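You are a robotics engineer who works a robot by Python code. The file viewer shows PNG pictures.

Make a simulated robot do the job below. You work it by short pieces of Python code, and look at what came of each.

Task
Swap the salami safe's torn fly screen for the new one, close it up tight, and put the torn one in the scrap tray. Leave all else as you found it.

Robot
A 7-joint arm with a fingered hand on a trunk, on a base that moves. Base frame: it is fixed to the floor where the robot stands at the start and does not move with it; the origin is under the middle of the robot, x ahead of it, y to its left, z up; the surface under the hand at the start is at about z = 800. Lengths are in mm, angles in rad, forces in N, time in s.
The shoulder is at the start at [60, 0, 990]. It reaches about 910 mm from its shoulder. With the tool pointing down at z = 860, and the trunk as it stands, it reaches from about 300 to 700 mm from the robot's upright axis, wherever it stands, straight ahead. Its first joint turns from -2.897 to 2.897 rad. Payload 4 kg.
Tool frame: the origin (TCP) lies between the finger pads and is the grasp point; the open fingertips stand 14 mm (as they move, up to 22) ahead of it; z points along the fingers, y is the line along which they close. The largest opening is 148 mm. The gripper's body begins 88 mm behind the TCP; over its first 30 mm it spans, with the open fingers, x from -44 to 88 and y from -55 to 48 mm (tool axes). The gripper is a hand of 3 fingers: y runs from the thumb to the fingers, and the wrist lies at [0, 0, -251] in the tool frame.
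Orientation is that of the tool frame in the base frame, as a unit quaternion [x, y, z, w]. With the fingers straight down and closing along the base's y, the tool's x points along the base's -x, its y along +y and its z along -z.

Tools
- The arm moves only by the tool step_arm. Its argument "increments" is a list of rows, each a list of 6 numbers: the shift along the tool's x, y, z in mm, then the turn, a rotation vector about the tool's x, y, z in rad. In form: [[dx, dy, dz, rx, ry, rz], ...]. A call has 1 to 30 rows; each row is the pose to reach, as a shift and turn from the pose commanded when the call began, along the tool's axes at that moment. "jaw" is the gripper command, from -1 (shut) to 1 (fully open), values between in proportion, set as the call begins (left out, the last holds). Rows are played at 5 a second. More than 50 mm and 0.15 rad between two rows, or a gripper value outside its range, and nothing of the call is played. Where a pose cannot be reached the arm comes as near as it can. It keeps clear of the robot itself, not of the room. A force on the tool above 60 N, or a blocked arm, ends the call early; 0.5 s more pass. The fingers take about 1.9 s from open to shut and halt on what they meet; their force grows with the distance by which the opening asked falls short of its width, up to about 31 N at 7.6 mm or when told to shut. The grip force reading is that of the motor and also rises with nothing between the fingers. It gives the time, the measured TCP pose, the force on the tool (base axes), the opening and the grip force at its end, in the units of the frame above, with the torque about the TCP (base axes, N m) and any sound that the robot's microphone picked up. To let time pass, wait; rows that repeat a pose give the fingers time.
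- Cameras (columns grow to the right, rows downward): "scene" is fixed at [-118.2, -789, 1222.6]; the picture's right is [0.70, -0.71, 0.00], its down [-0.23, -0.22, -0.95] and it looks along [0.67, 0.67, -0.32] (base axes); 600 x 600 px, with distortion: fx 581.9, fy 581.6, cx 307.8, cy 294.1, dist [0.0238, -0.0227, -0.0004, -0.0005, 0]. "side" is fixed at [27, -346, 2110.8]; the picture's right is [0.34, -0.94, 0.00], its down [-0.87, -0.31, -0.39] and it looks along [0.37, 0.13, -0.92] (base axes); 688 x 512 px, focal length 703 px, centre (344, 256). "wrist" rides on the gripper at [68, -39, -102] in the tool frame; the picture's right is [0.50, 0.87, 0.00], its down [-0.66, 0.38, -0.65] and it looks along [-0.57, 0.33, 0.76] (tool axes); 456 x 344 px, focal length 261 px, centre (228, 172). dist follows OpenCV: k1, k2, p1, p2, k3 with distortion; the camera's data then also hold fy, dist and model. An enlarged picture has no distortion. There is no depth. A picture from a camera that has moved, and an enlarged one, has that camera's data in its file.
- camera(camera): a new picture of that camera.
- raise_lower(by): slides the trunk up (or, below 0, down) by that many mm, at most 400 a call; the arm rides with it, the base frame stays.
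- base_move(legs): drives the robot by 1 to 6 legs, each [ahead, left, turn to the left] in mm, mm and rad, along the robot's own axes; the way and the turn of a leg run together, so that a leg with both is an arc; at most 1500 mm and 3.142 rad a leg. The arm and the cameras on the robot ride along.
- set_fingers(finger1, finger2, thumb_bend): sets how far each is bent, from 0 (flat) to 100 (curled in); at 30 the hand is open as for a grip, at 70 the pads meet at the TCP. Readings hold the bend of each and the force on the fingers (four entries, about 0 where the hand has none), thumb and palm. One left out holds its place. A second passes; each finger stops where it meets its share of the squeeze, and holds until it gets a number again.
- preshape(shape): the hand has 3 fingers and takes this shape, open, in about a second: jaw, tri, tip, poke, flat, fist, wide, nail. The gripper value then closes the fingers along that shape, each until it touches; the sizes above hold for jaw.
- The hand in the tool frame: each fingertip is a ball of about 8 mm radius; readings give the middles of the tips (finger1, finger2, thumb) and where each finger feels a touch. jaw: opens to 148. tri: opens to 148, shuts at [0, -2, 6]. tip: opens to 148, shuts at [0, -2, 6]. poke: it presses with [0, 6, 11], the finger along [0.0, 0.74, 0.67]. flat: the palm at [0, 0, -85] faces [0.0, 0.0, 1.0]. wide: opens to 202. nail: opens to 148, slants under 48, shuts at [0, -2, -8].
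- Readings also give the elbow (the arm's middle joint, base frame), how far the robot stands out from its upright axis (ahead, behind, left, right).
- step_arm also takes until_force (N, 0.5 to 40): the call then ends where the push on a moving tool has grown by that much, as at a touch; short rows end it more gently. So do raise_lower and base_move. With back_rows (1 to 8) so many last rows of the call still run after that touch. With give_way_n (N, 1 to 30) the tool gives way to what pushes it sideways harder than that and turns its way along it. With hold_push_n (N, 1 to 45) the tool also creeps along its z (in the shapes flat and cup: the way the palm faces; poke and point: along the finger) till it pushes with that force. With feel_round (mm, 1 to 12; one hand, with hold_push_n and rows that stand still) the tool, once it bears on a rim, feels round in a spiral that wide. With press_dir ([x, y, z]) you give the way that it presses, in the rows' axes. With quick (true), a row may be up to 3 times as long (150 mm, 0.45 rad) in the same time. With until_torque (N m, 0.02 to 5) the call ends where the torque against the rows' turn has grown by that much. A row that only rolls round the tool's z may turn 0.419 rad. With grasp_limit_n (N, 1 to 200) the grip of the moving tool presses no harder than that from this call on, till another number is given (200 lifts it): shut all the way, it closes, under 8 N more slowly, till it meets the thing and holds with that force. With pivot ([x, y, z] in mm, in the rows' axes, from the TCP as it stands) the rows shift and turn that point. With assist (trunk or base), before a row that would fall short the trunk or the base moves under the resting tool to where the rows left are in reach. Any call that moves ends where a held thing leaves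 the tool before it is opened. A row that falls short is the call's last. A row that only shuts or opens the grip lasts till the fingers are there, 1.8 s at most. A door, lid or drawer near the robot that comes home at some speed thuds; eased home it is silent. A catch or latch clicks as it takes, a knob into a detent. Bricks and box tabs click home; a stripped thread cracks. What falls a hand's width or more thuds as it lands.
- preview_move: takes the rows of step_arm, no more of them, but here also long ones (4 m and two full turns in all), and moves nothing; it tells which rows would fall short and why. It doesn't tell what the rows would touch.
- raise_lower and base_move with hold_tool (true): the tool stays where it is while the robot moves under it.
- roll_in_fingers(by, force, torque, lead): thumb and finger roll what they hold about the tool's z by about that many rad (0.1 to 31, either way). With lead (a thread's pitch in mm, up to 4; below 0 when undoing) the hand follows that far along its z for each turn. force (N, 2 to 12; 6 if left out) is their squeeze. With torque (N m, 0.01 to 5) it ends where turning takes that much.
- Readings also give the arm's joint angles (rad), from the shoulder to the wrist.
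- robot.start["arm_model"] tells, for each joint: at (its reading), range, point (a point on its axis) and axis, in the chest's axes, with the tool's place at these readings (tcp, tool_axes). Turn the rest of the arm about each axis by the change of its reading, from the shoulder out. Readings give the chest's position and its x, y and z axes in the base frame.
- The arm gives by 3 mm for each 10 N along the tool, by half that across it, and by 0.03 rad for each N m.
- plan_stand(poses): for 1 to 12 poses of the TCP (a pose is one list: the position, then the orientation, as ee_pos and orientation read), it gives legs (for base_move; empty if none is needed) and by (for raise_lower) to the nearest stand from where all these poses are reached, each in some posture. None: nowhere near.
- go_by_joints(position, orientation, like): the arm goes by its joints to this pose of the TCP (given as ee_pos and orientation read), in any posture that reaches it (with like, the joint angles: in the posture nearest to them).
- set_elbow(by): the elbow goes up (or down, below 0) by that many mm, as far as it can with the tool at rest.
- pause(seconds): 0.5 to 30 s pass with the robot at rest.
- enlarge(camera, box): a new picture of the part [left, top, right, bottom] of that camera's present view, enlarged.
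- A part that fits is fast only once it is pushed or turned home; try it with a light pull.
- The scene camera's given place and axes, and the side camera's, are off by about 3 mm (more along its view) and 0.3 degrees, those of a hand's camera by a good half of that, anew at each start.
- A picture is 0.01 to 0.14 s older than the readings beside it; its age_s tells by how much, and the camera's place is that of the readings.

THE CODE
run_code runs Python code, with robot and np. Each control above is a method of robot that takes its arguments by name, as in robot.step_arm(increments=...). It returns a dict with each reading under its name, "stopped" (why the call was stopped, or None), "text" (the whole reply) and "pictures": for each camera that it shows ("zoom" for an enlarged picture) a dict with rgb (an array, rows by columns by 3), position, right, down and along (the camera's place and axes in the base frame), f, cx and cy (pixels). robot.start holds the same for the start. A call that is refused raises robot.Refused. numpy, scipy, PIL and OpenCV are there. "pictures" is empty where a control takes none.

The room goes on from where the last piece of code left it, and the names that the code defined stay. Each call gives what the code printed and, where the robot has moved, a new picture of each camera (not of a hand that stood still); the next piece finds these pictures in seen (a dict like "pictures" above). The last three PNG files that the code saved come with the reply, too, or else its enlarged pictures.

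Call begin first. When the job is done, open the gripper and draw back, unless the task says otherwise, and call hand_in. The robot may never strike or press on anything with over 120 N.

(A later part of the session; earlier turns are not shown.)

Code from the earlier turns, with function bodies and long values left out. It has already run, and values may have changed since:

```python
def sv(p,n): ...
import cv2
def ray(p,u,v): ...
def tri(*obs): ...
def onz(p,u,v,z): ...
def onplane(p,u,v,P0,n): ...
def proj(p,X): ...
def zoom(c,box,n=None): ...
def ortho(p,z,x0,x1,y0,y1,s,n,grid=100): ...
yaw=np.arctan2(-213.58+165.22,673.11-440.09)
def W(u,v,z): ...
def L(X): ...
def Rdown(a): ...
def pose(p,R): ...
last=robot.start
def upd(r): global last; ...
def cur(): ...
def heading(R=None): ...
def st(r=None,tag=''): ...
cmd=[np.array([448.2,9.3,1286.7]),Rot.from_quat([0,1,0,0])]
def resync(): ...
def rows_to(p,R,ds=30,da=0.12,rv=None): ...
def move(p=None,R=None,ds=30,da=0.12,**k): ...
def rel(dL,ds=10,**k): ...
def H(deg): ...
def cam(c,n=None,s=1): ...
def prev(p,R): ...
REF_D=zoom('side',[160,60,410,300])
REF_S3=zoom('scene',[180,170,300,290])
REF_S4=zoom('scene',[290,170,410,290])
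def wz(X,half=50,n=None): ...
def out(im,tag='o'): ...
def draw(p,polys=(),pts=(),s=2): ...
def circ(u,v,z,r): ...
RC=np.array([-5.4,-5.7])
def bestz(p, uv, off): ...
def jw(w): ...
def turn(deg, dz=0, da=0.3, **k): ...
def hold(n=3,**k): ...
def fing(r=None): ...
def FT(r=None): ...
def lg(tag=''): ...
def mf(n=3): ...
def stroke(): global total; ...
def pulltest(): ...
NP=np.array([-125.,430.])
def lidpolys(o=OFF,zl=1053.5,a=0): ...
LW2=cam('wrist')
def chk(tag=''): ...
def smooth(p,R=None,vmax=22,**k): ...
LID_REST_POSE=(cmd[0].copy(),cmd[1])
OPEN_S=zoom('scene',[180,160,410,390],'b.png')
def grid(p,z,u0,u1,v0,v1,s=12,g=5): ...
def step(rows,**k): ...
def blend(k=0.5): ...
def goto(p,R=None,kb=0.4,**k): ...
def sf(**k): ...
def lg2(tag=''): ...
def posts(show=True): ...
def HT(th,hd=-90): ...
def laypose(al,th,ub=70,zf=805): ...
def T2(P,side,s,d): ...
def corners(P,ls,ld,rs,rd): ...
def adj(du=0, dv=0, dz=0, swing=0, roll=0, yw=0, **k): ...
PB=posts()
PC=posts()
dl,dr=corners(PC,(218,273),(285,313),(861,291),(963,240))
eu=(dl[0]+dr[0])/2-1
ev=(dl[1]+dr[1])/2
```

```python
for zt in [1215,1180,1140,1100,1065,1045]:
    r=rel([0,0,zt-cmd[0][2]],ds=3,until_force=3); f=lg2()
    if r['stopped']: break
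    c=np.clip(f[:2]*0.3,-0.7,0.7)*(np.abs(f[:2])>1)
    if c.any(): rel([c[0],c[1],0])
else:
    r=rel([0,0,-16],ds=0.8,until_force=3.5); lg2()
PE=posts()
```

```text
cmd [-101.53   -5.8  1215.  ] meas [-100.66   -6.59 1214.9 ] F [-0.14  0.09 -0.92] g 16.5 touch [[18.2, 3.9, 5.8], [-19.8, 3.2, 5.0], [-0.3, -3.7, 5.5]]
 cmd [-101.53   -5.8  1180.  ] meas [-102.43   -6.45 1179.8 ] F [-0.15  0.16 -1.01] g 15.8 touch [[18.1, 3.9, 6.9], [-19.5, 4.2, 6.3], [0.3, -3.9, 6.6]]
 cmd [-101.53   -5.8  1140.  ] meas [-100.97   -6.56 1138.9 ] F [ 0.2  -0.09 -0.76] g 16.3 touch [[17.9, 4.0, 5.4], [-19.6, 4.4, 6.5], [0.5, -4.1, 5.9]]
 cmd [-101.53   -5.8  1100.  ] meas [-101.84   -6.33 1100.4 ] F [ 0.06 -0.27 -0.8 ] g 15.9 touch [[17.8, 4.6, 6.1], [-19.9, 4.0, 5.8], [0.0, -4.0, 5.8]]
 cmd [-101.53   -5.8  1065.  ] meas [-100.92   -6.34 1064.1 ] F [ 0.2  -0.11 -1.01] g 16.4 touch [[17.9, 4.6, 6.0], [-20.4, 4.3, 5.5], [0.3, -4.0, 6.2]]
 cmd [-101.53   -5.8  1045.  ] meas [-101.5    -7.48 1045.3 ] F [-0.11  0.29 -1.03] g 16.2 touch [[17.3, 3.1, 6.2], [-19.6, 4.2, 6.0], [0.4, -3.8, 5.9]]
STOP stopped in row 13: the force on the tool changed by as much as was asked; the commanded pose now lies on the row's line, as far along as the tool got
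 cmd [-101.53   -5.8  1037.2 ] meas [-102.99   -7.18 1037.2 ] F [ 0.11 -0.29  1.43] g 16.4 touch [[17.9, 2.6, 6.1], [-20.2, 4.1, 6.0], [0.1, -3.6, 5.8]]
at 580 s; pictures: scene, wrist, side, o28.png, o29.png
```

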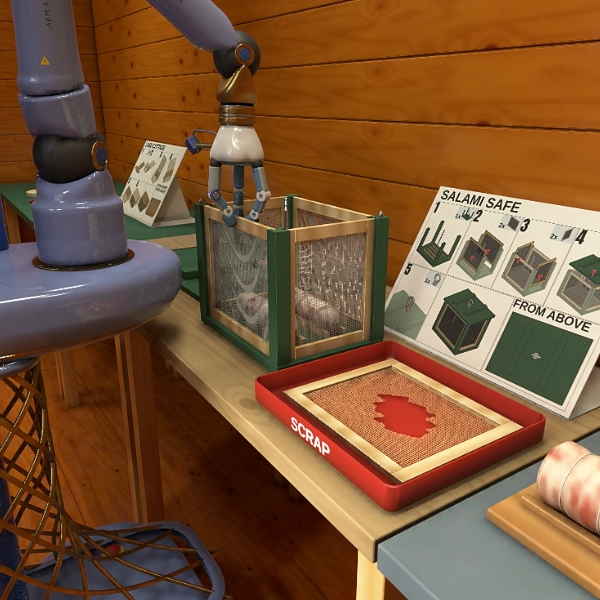

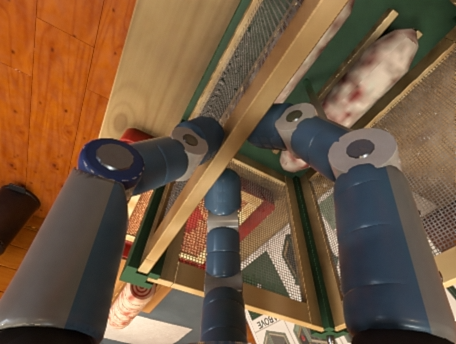

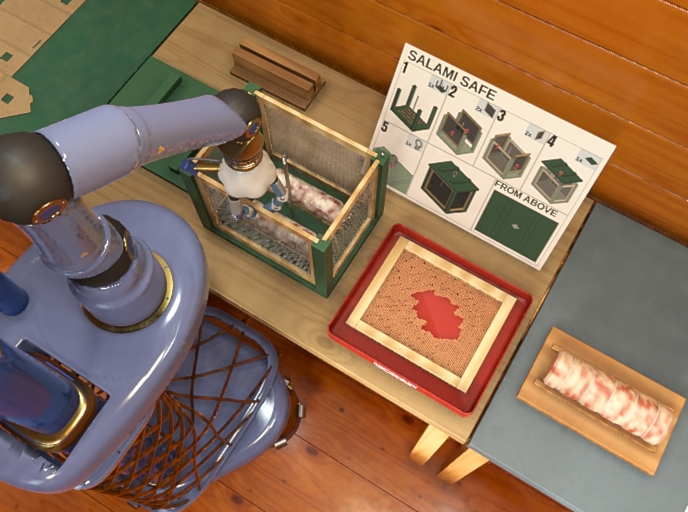

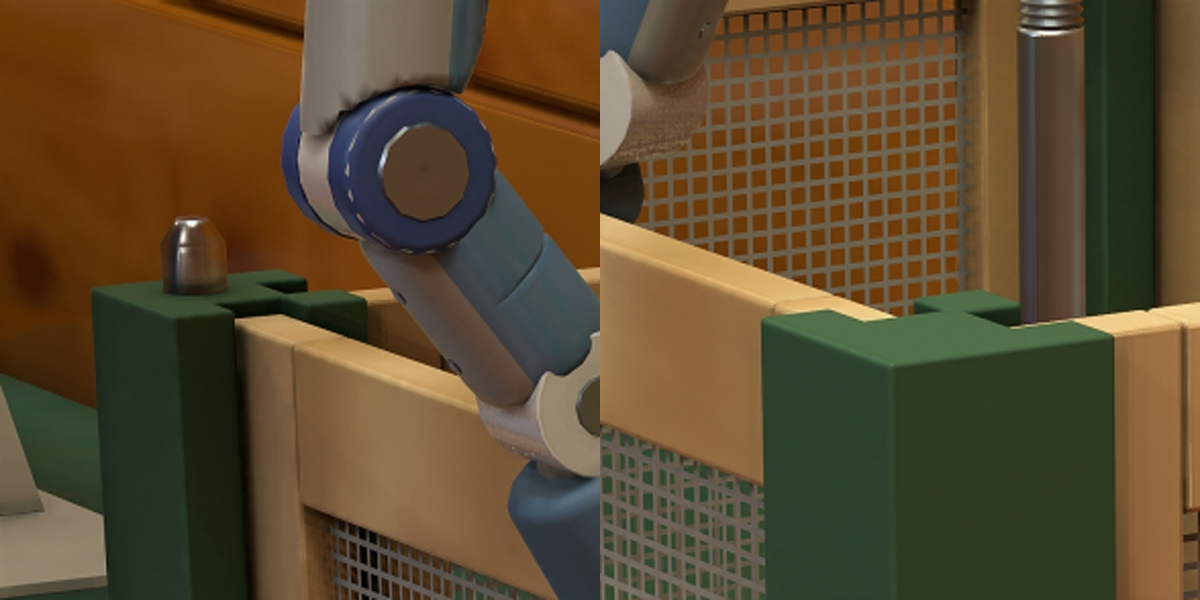

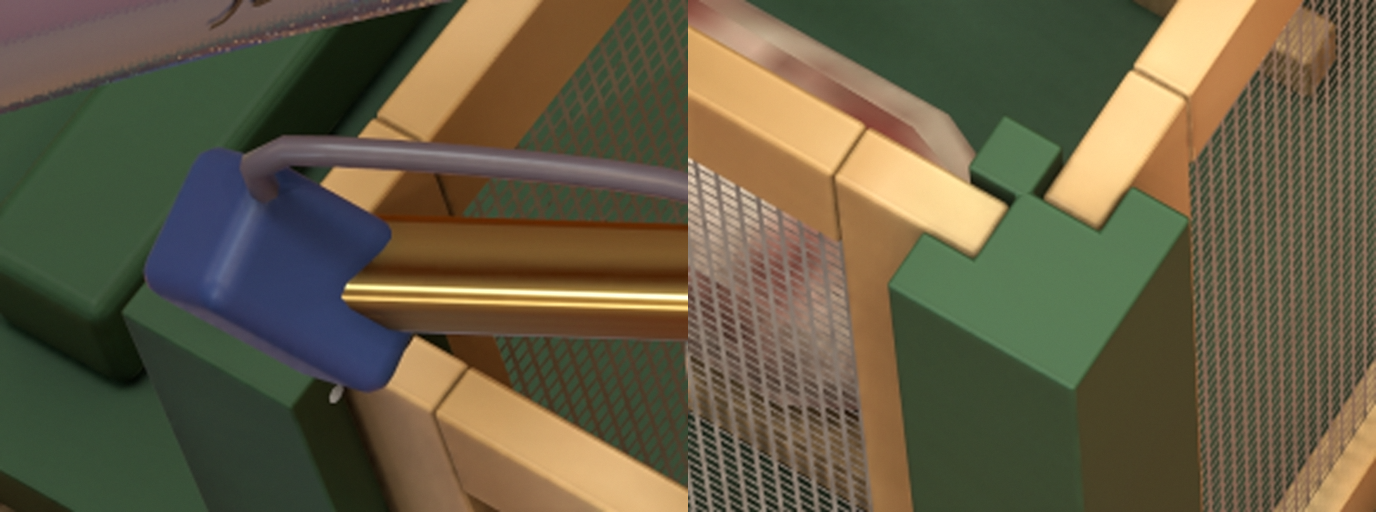

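```python
sf(thumb_bend=62); print(mf()); hold(2,jaw=jw(44)); print(mf()); fing()
move(W(-102,-5,1100),ds=8); move(W(-60,60,1160),H(-90),ds=15); blend(0.4)
goto(W(30,330,1160),H(0),jaw=jw(84),ds=20)
NEW_S=zoom('scene',[180,160,410,390]); out(np.hstack([OPEN_S['rgb'],NEW_S['rgb']]))
goto(W(54,348,1000),H(0),ds=20); goto(W(54,348,900),H(0),ds=15); hold(3); st()
LR=zoom('wrist',[70,0,386,238])
out(draw(LR,lidpolys(o=np.array([52.,335]),zl=813.5)))
print(L(LID_REST_POSE[0]))
```

```text
[ 0.16  0.12 -0.29]
[0.11 0.   0.39]
  tips [[24.3, 14.7, 5.8], [-26.5, 15.0, 5.6], [0.2, -30.1, 5.6]] ff [0.0, 0.0, 0.1, 0.1, 0.1, 0.1] bend [58.0, 58.0, 58.0] [('mean force', [0.11, -0.02, 0.39])]
 t 596.2 L [ 54.18 347.66 900.9 ] hd 0.0 zax [   1.58    4.18 -999.99] F [ 0.24 -0.67 -0.4 ] T [0.05 0.   0.  ] w 83.3 g 0.1 stop None
[ 51.79 348.39 831.7 ]
at 596 s; pictures: scene, wrist, side, o30.png, o31.png
```

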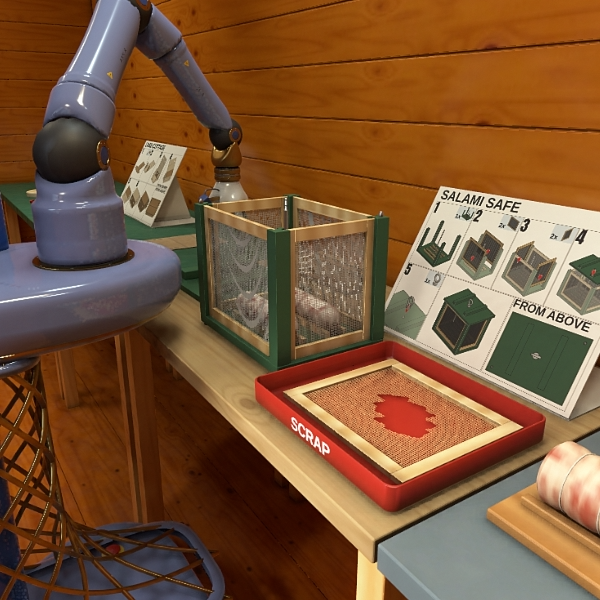

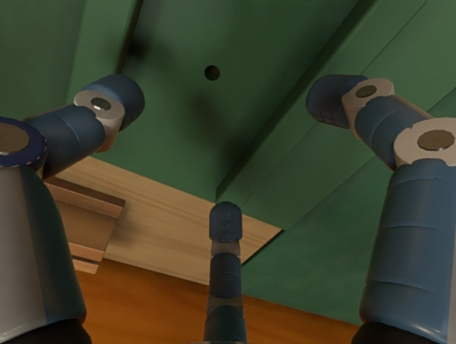

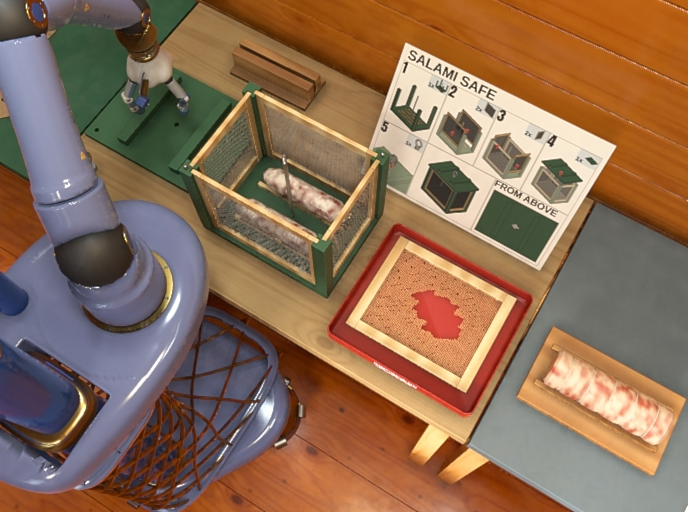

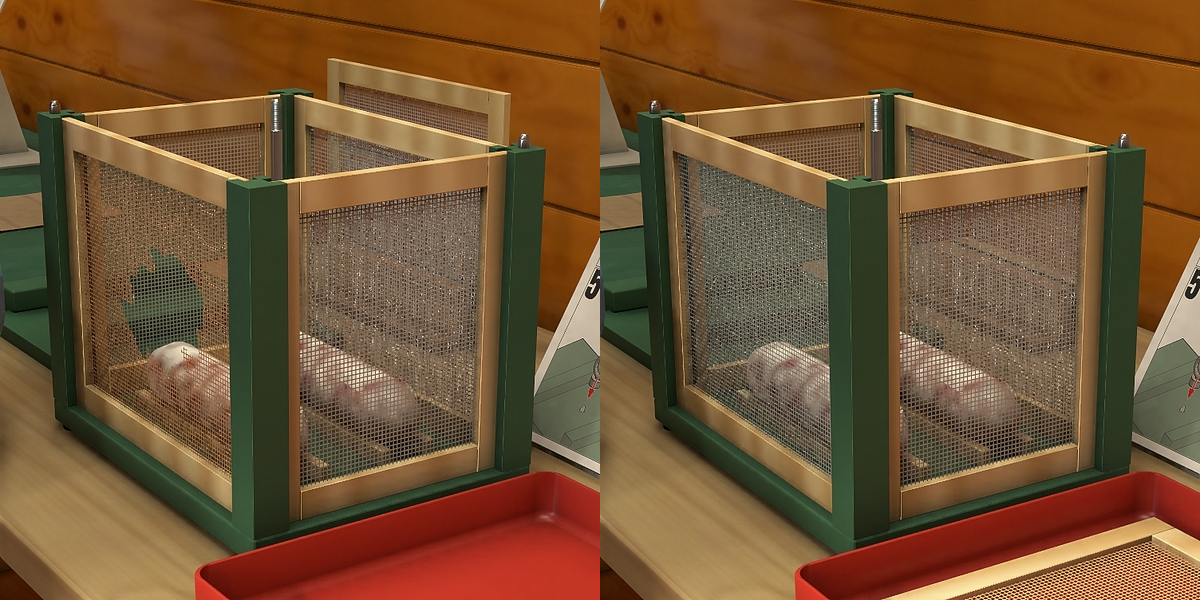

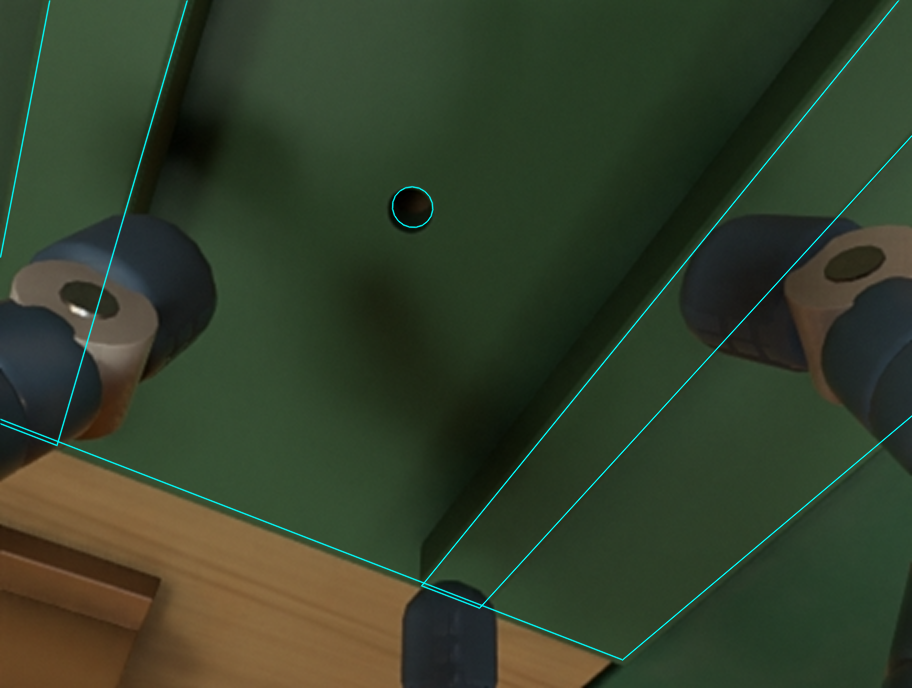

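```python
move(W(53.3,349,842),H(0),ds=10); r=move(W(53.3,349,826),ds=1.2,until_force=2.5); st(); 
rel([0,0,0.5])
for w in [100,108,113,118]:
    hold(2,jaw=jw(w),grasp_limit_n=200); f=mf(); print(w,last['width'],f); fing()
for i in range(3):
    rel([0,0,4],ds=2); f=mf(); print(L(cmd[0]),L(last['ee_pos']),f,last['wrist_torque'],last['finger forces'],last.get('touch'))
LW3=cam('wrist')
out(np.hstack([draw(LW2),draw(LW3)]))
```

```text
STOP stopped in row 14: the force on the tool changed by as much as was asked; the commanded pose now lies on the row's line, as far along as the tool got
 t 601.0 L [ 54.86 349.34 829.1 ] hd 0.0 zax [   3.57    4.39 -999.98] F [-1.02 -0.01  1.4 ] T [ 0.05  0.   -0.01] w 83.3 g 0.1 stop stopped in row 14: the force on the tool changed by as much as was asked; the commanded pose now lies on the row's line, as far along as the tool got
100 97.6 [-0.09 -0.03  0.1 ]
  tips [[50.1, 29.3, 6.4], [-49.4, 29.2, 6.0], [-0.6, -57.0, 5.9]] ff [0.0, 0.0, 0.1, 0.0, 0.0, 0.1] bend [43.0, 43.0, 44.0] [('mean force', [-0.09, -0.01, 0.1])]
108 106.6 [-0.28  2.41  1.29]
  tips [[53.0, 29.9, 6.0], [-54.0, 29.4, 6.1], [0.0, -60.9, 6.4]] ff [3.6, 2.0, 0.0, 0.0, 7.7, 0.1] bend [41.0, 41.0, 41.0] [('mean force', [0.22, 2.42, 1.29]), ('touch', [[58.1, 39.8, -6.1], [-58.6, 38.9, -6.3], [-0.3, -70.3, -6.0]])]
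113 109.4 [0.2  2.23 1.69]
  tips [[54.6, 30.8, 6.8], [-55.4, 30.6, 6.1], [-0.3, -61.5, 6.3]] ff [12.4, 9.0, 0.0, 0.0, 23.5, 0.0] bend [40.0, 40.0, 41.0] [('mean force', [0.65, 2.14, 1.69]), ('touch', [[58.9, 39.8, -6.7], [-58.4, 40.1, -6.2], [-0.5, -69.8, -5.6]])]
118 110.6 [-0.49 -2.18  1.13]
  tips [[59.4, 33.9, 6.4], [-58.7, 34.1, 5.4], [-1.2, -57.5, 5.6]] ff [19.7, 17.6, 0.0, 0.0, 35.6, 0.0] bend [38.0, 38.0, 42.0] [('mean force', [-0.92, -2.04, 1.13]), ('touch', [[61.2, 43.0, -6.6], [-61.5, 42.8, -6.4], [0.0, -67.5, -5.5]])]
[ 53.3  349.   833.59] [ 54.57 348.26 832.1 ] [ 0.27 -0.21 -5.18] [0.09, -0.03, -0.03] [17.6, 16.8, 0.0, 0.1, 33.7, 0.0] [[61.0, 43.2, -5.7], [-60.7, 41.4, -6.2], [0.4, -66.7, -6.1]]
[ 53.3  349.   837.59] [ 54.69 348.69 835.4 ] [ 0.15 -0.25 -5.4 ] [0.05, 0.0, 0.01] [16.9, 16.2, 0.1, 0.1, 32.5, 0.1] [[61.5, 43.4, -5.7], [-61.3, 41.6, -5.7], [-0.2, -66.7, -5.2]]
[ 53.3  349.   841.59] [ 54.64 349.39 839.  ] [-0.21  0.29 -5.49] [0.07, -0.02, -0.01] [15.4, 17.1, 0.1, 0.0, 31.8, 0.0] [[60.6, 43.0, -6.4], [-61.1, 41.5, -6.1], [-0.1, -68.1, -6.2]]
at 621 s; pictures: scene, wrist, side, o32.png
```

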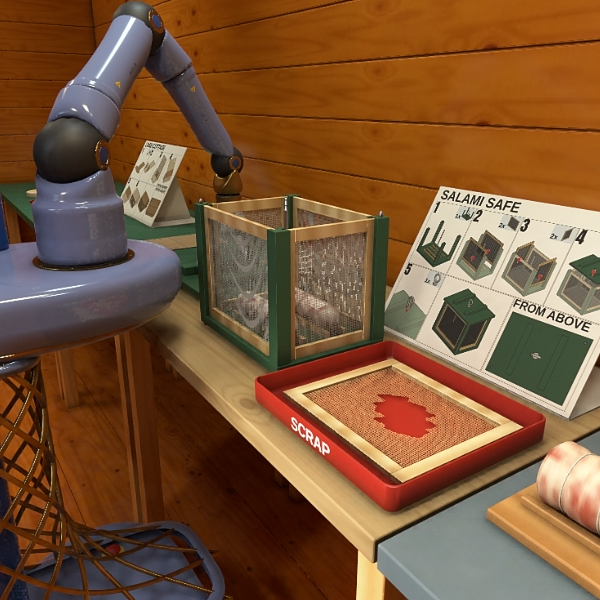

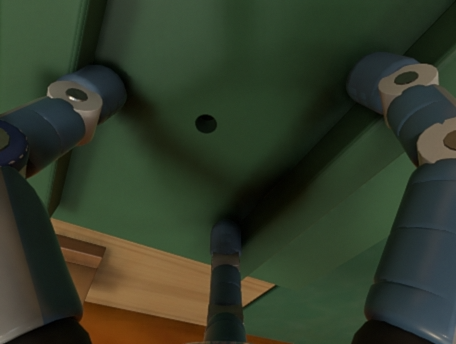

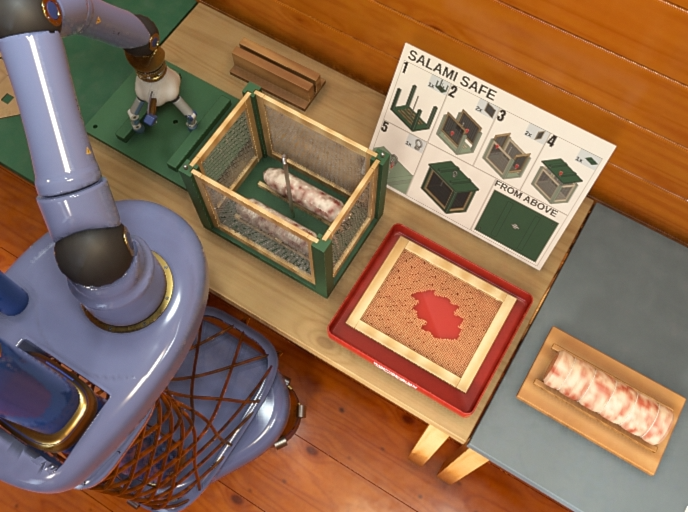

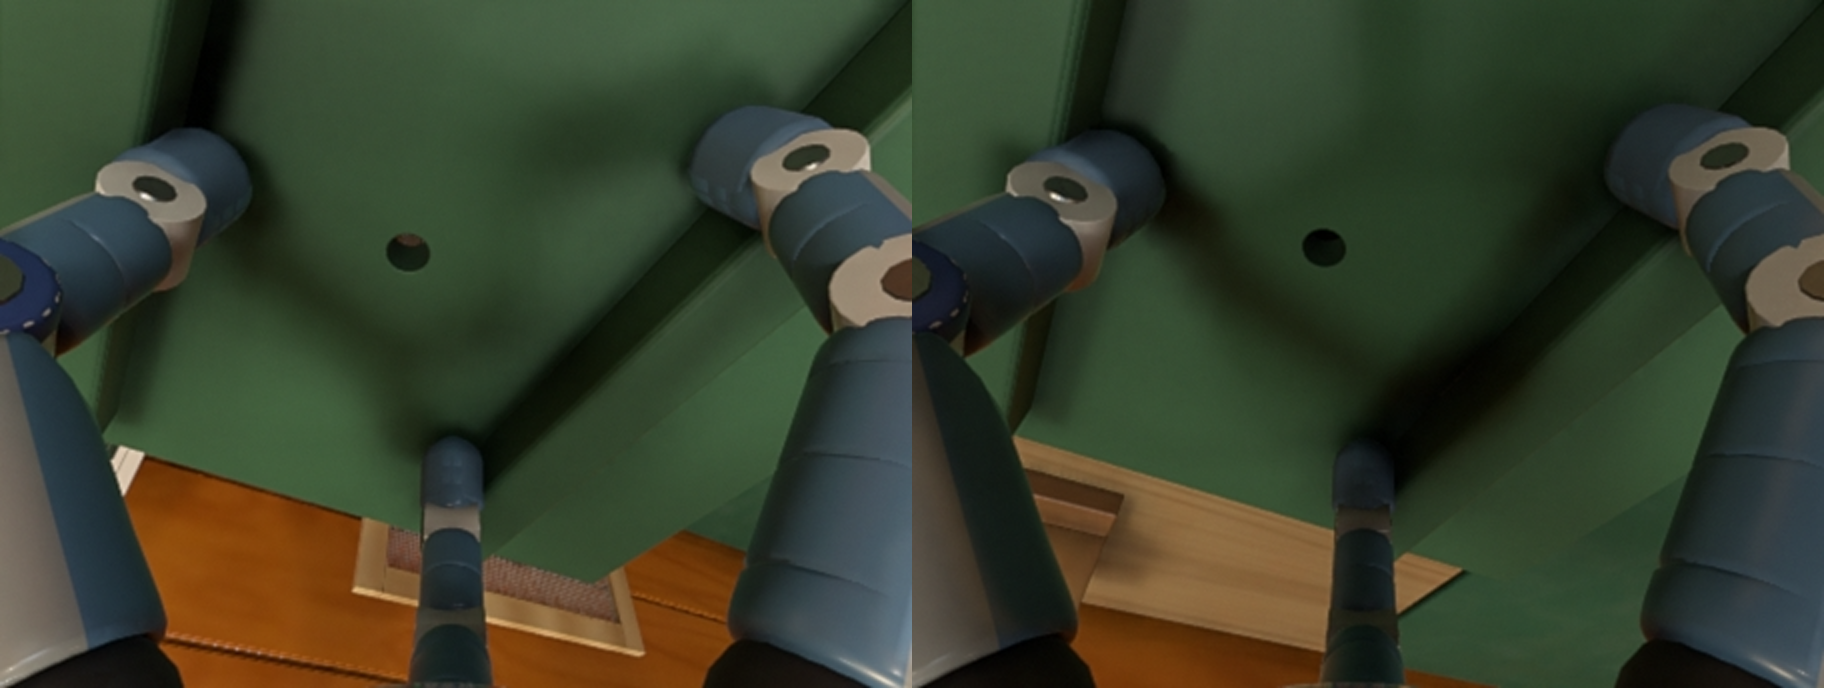

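```python
smooth(W(53.3,349,1125),vmax=24); chk()
smooth(W(-3.5,7.8,1125),vmax=24); chk()
smooth(W(-3.5,7.8,1103),vmax=6,until_force=3); chk()
def lidshots():
    return zoom('scene',[180,170,300,290]),zoom('scene',[290,170,410,290]),zoom('side',[160,60,410,300])
LS=lidshots()
def hole(p,uv,rad=14):
    g=np.asarray(p['rgb']).astype(float)[...,1]; u,v=int(round(uv[0])),int(round(uv[1]))
    w=g[v-rad:v+rad+1,u-rad:u+rad+1]; bg=np.median(w)
    m=(np.abs(w-bg)>0.35*bg).astype('uint8'); 
    n,lab,stt,cen=cv2.connectedComponentsWithStats(cv2.morphologyEx(m,cv2.MORPH_CLOSE,np.ones((3,3),'uint8')))
    i=1+np.argmin(np.linalg.norm(cen[1:]-rad,axis=1)+100*(stt[1:,4]<15))
    return u-rad+stt[i,0]+stt[i,2]/2,v-rad+stt[i,1]+stt[i,3]/2
out(np.vstack([np.hstack([REF_S3['rgb'][:330],REF_S4['rgb'][:330]]),np.hstack([LS[0]['rgb'][:330],LS[1]['rgb'][:330]])]))
out(np.hstack([REF_D['rgb'],LS[2]['rgb']]))
```

```text
[  54.3  348.1 1123.7] [0.4, 0.5, -4.9] [13.9, 16.0, 0.0, 0.0, 29.4, 0.0] [[60.6, 42.2, -4.8], [-59.7, 43.2, -6.1], [-0.2, -67.3, -5.7]] None
 [  -2.35    7.89 1123.5 ] [-0.1, 0.4, -5.3] [14.2, 15.6, 0.0, 0.1, 29.4, 0.1] [[59.6, 41.3, -4.4], [-60.0, 41.8, -4.9], [-0.8, -68.1, -4.7]] None
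 [  -2.77    8.41 1100.7 ] [-0.3, -0.8, -5.6] [14.9, 15.3, 0.0, 0.0, 29.8, 0.0] [[59.6, 41.8, -3.2], [-60.0, 42.0, -5.5], [0.3, -68.1, -4.6]] None
at 633 s; pictures: scene, wrist, side, o33.png, o34.png
```

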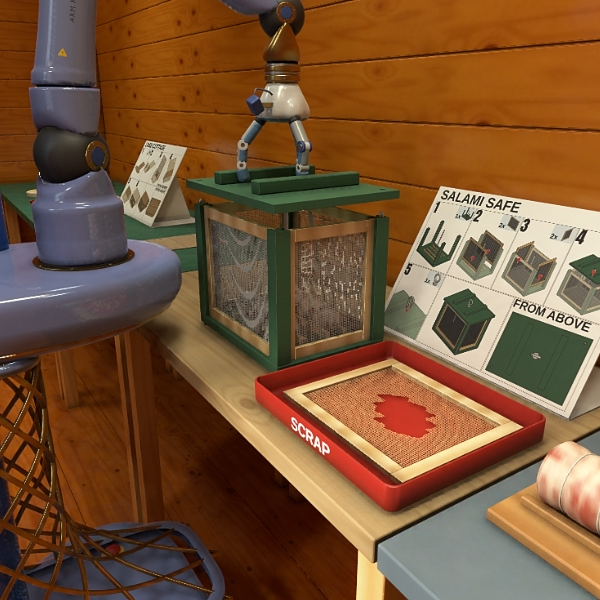

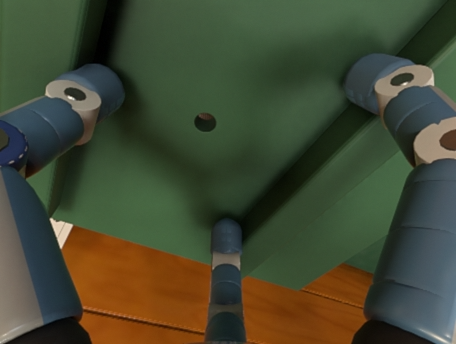

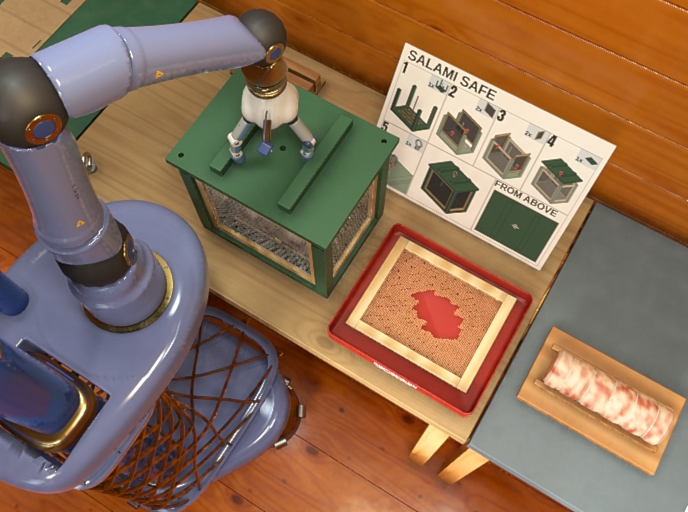

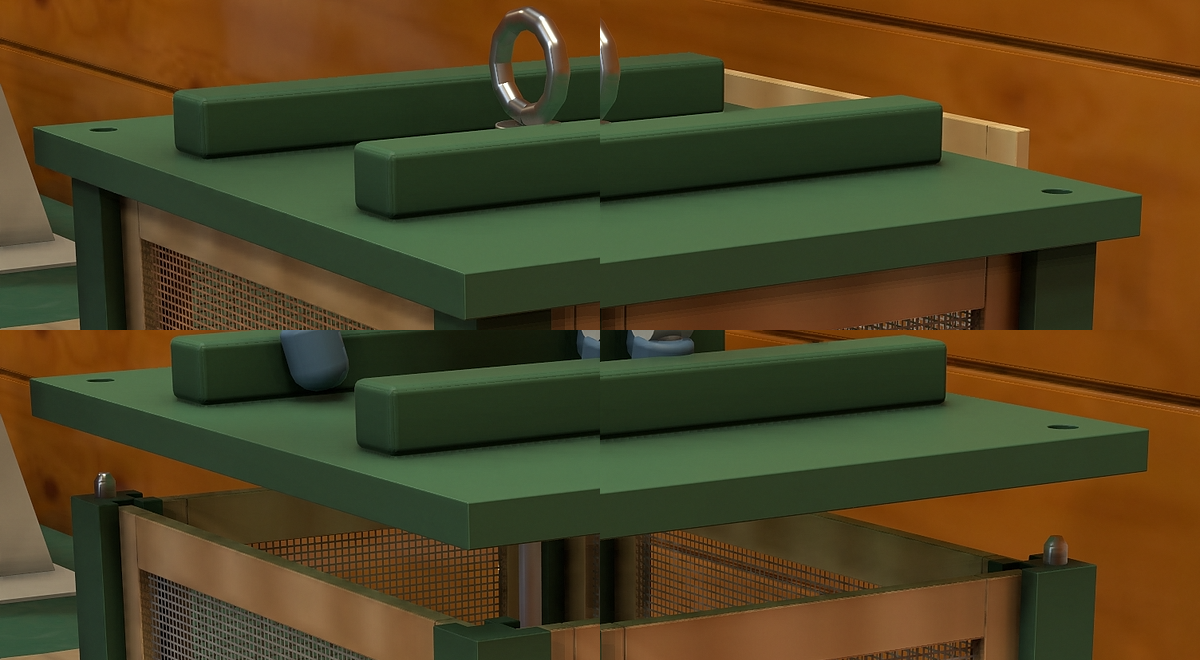

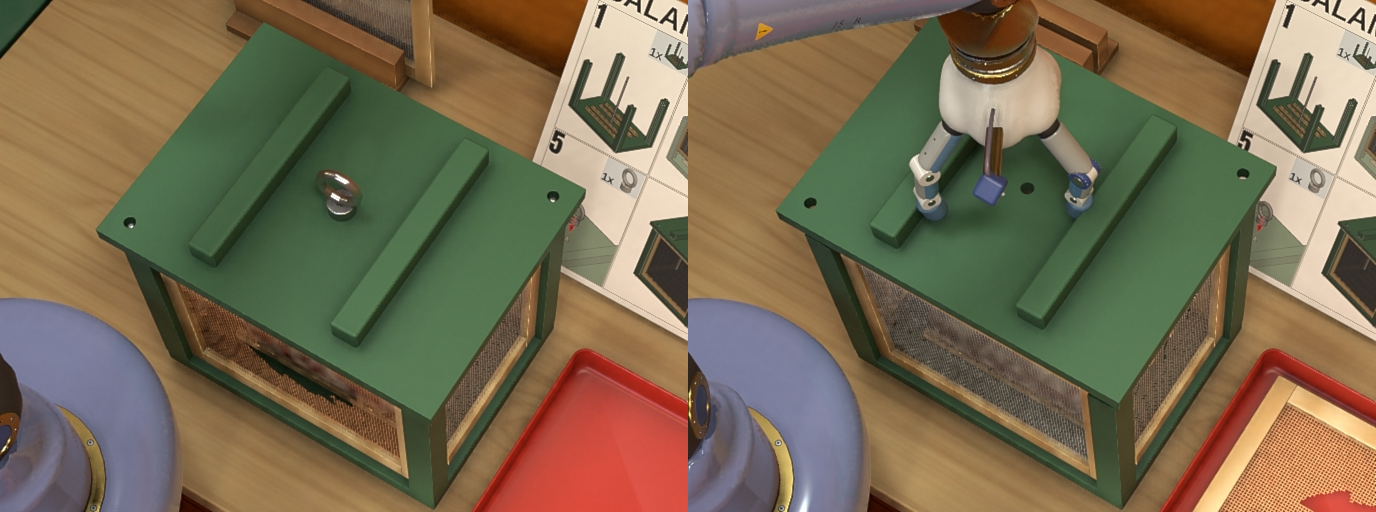

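```python
def holes(S,gs):
    a=hole(S[0],gs[0],20); b=hole(S[1],gs[1],22); c=hole(S[2],gs[2],12); d=hole(S[2],gs[3],12)
    print(a,b,c,d)
    A,e1=tri((S[0],*a),(S[2],*c)); B,e2=tri((S[1],*b),(S[2],*d)); print(L(A),e1,L(B),e2)
    return L(A),L(B)
H0=holes((REF_S3,REF_S4,REF_D),[(103,130),(456,191),(129,222),(553,197)])
H1=holes(LS,[(100,50),(462,97),(122,202),(555,174)])
def liderr(H1):
    dA,dB=H1[0]-H0[0],H1[1]-H0[1]; r=(H0[1]-H0[0])[:2]
    yw=np.degrees((r[0]*(dB-dA)[1]-r[1]*(dB-dA)[0])/(r@r)); print('FL',dA,'BR',dB,'ctr',(dA+dB)/2,'yaw',yw); return (dA+dB)/2,yw
e,yw=liderr(H1)
```

```text
(np.float64(103.5), np.float64(130.0)) (np.float64(457.0), np.float64(191.5)) (np.float64(130.0), np.float64(222.5)) (np.float64(553.0), np.float64(196.5))
[-100.69  139.46 1047.51] [1.6, 1.6] [ 101.84 -141.63 1046.08] [2.0, 2.0]
(np.float64(100.5), np.float64(50.5)) (np.float64(463.0), np.float64(97.0)) (np.float64(122.5), np.float64(202.5)) (np.float64(555.0), np.float64(173.5))
[ -99.77  139.97 1076.96] [1.6, 1.6] [ 103.86 -140.43 1077.36] [2.0, 2.0]
FL [ 0.92  0.51 29.44] BR [ 2.02  1.2  31.28] ctr [ 1.47  0.85 30.36] yaw 0.2146400803791753
at 633 s; pictures: none, as the robot has not moved
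```

```python
adj(du=-1.5,dv=-0.85,dz=-4,yw=-0.2); 
r=rel([0,0,-12],ds=1.2,until_force=2.5); f=mf(); print(L(cmd[0]),L(last['ee_pos']),f,last['finger forces'])
if not r['stopped']:
    r=rel([0,0,-20],ds=1.0,until_force=6); f=mf(); print(L(cmd[0]),L(last['ee_pos']),f,last['wrist_torque'],last['finger forces'],r.get('sound'))
LS=lidshots()
out(np.vstack([np.hstack([REF_S3['rgb'][:330],REF_S4['rgb'][:330]]),np.hstack([LS[0]['rgb'][:330],LS[1]['rgb'][:330]])]))
out(np.hstack([REF_D['rgb'],LS[2]['rgb']]))
```

```text
[  -5.      6.95 1087.  ] [  -6.18    6.17 1086.6 ] [-0.44 -0.05 -5.41] [15.7, 14.5, 0.1, 0.0, 29.7, 0.0]
STOP stopped in row 20: the force on the tool changed by as much as was asked; the commanded pose now lies on the row's line, as far along as the tool got
[  -5.      6.95 1072.71] [  -3.87    6.86 1072.8 ] [ 0.69 -1.04  1.01] [0.34, 0.29, 0.14] [15.2, 16.3, 0.0, 0.1, 29.5, 0.0] None
at 646 s; pictures: scene, wrist, side, o35.png, o36.png
```

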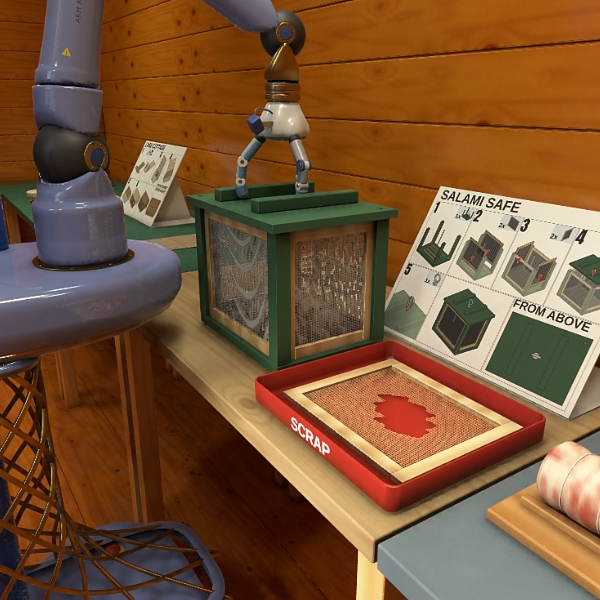

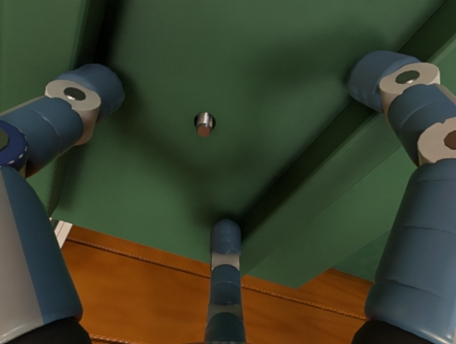

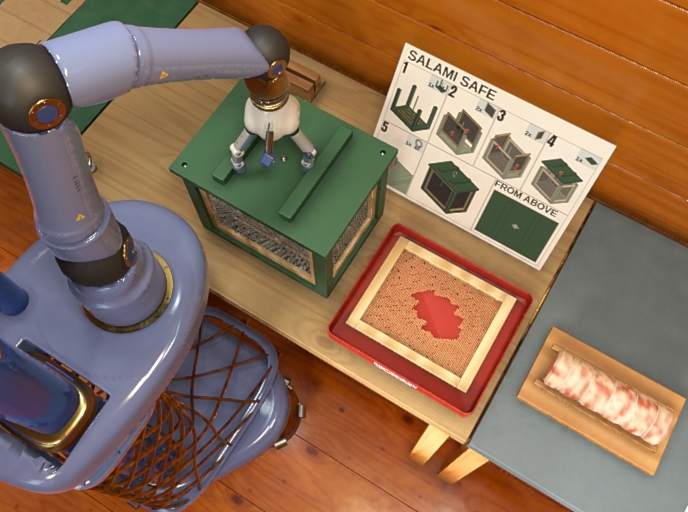

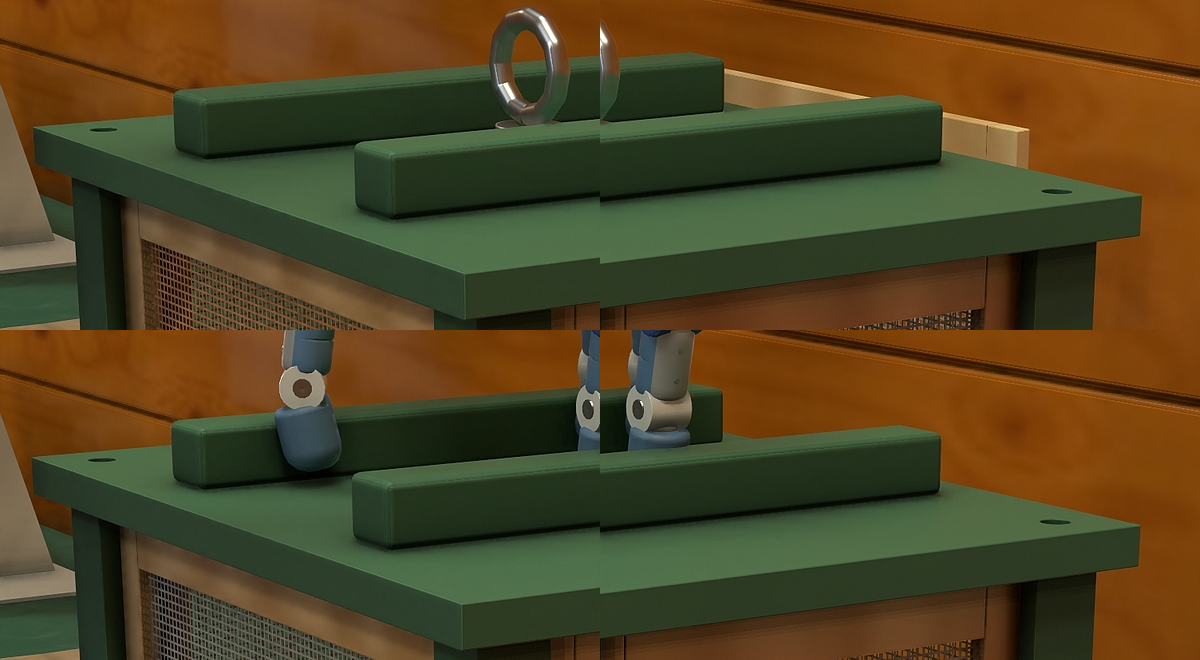

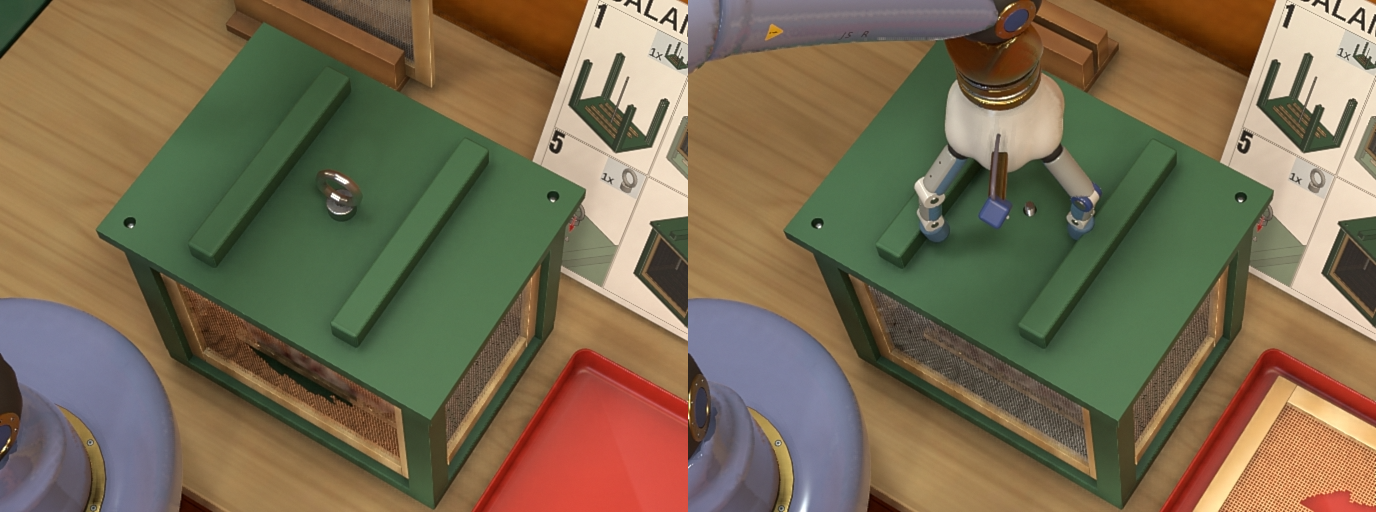

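```python
hold(3,jaw=jw(102)); hold(2,jaw=jw(84)); print(mf())
move(W(-5,7,1130),ds=8); blend(0.4)
LS=lidshots(); H2=holes(LS,[(103,130),(456,191),(129,222),(553,197)]); liderr(H2)
RODV={}
for h in [-145,-55,35]:
    move(W(*RC,1130),H((np.degrees(heading(cmd[1])-yaw)+h)/2),da=0.15,jaw=jw(52)); goto(W(*RC,1100),H(h),da=0.15); hold(3); st()
    RODV[h]=wz(W(*RC,1060),24)
out(np.hstack([draw(RODV[h],[circ(*RC,1065,2.8),circ(*RC,1053.5,5.5)],s=1.3) for h in RODV]))
goto(W(*RC,1150),H(35)); goto(W(-40,430,1150),ds=25); goto(W(*NP,950),ds=25); goto(W(*NP,870),H(35),ds=15); hold(3); st()
NV1=wz(W(*NP,815),40); out(draw(NV1,[circ(*NP,813,12),circ(*NP,801,12)]))
```

```text
[ 0.16 -0.02  0.03]
(np.float64(101.5), np.float64(130.0)) (np.float64(455.0), np.float64(192.0)) (np.float64(129.5), np.float64(223.5)) (np.float64(553.0), np.float64(197.0))
[-101.66  139.18 1047.63] [1.6, 1.6] [ 101.21 -141.72 1046.05] [1.8, 1.8]
FL [-0.97 -0.29  0.12] BR [-0.63 -0.1  -0.03] ctr [-0.8  -0.19  0.04] yaw 0.06446936081318955
 t 657.8 L [  -5.72   -5.89 1100.4 ] hd -145.0 zax [   -1.04    -2.63 -1000.  ] F [-0.24  0.16  0.8 ] T [ 0.01 -0.01 -0.01] w 50.8 g 0.1 stop None
 t 662.0 L [  -5.04   -5.74 1100.7 ] hd -55.0 zax [   0.35    6.32 -999.98] F [ 0.41 -0.02 -0.2 ] T [0.01 0.   0.  ] w 50.8 g 0.1 stop None
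 t 666.7 L [  -4.9    -5.92 1099.5 ] hd 35.0 zax [   5.26   -2.08 -999.98] F [ 0.03  1.33 -0.4 ] T [-0.01 -0.01 -0.02] w 50.8 g 0.1 stop None
 t 677.7 L [-124.23  431.25  870.1 ] hd 35.0 zax [    0.     0. -1000.] F [ 0.55 -0.19 -0.3 ] T [ 0.01 -0.02  0.  ] w 51.0 g 0.0 stop None
at 678 s; pictures: scene, wrist, side, o37.png, o38.png
```

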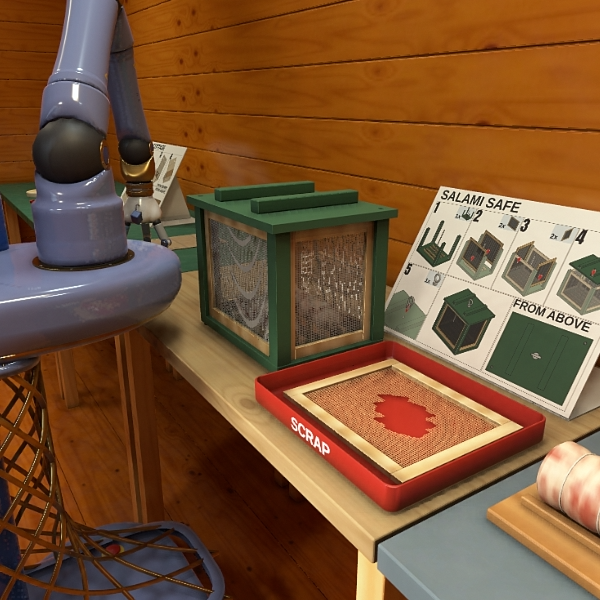

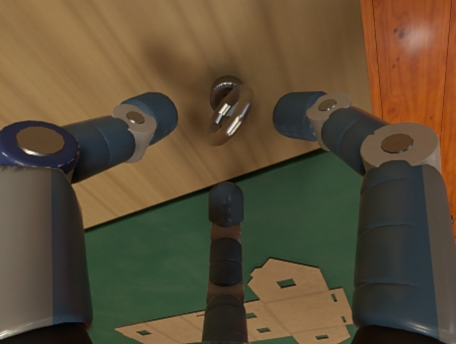

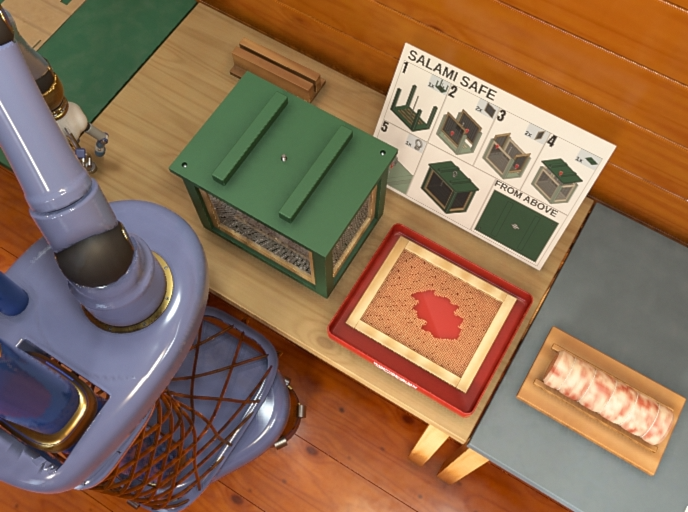

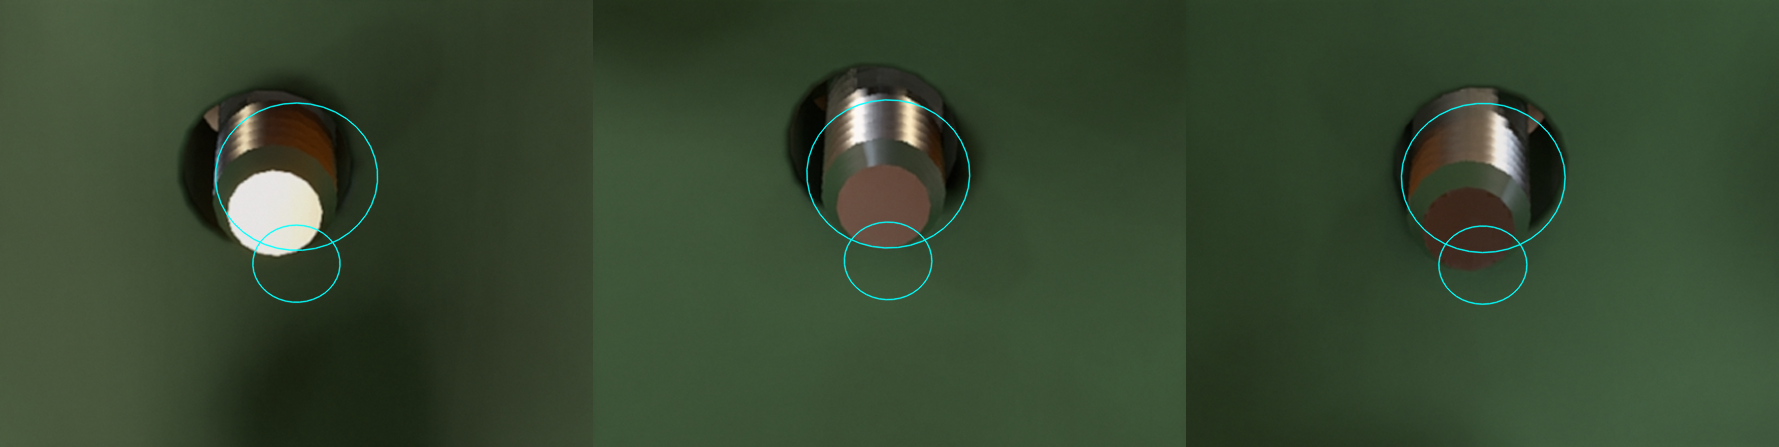

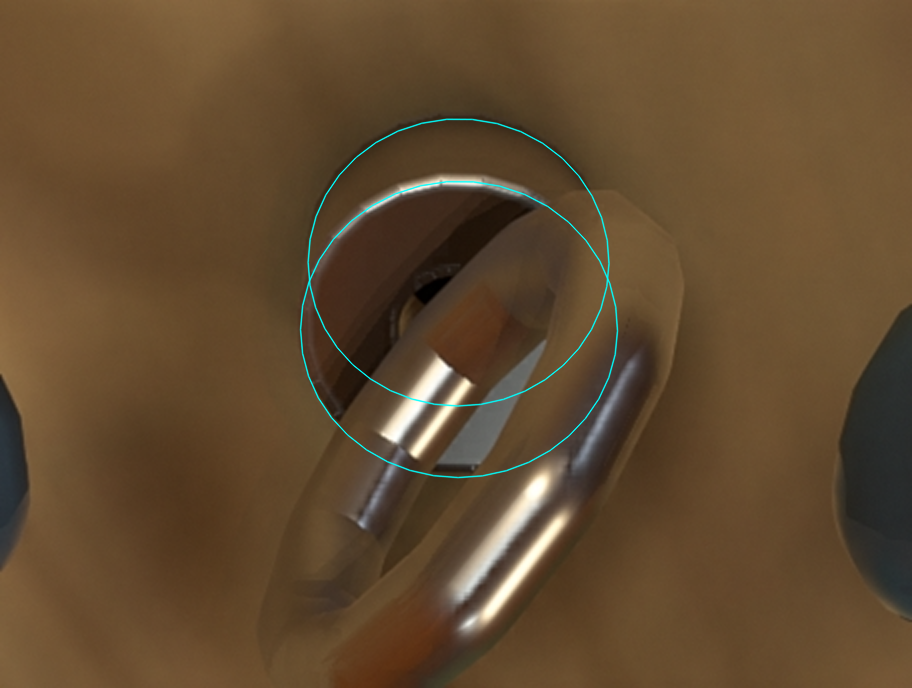

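```python
obs=[(RODV[-145],275/1.3,213/1.3),(RODV[-55],290/1.3,206/1.3),(RODV[35],283/1.3,229/1.3)]
X,e=tri(*obs); print('rod tip',L(X),e,[L(onz(*o,1062)) for o in obs]); RODT=L(X)
a=L(onz(NV1,655/2,215/2,835)); b=L(onz(NV1,290/2,665/2,835)); print(a,b,np.linalg.norm(a-b),np.degrees(np.arctan2(*(b-a)[[1,0]])))
def torus(c,ang,R=18):
    return [W(c[0]+R*np.cos(t)*np.cos(ang),c[1]+R*np.cos(t)*np.sin(ang),c[2]+R*np.sin(t)) for t in np.linspace(0,2*np.pi,40)]
out(np.hstack([draw(NV1,[torus([*NP,834],np.radians(a))],s=1.3) for a in [35,28,21]]))
```

```text
rod tip [  -5.66   -5.37 1059.02] [1.1, 0.6, 1.4] [array([  -5.8 ,   -3.29, 1062.  ]), array([  -7.63,   -5.  , 1062.  ]), array([  -4.99,   -6.95, 1062.  ])]
[-144.04  418.22  835.  ] [-107.43  438.38  835.  ] 41.78679957417288 28.836956780686496
at 678 s; pictures: o39.png
```

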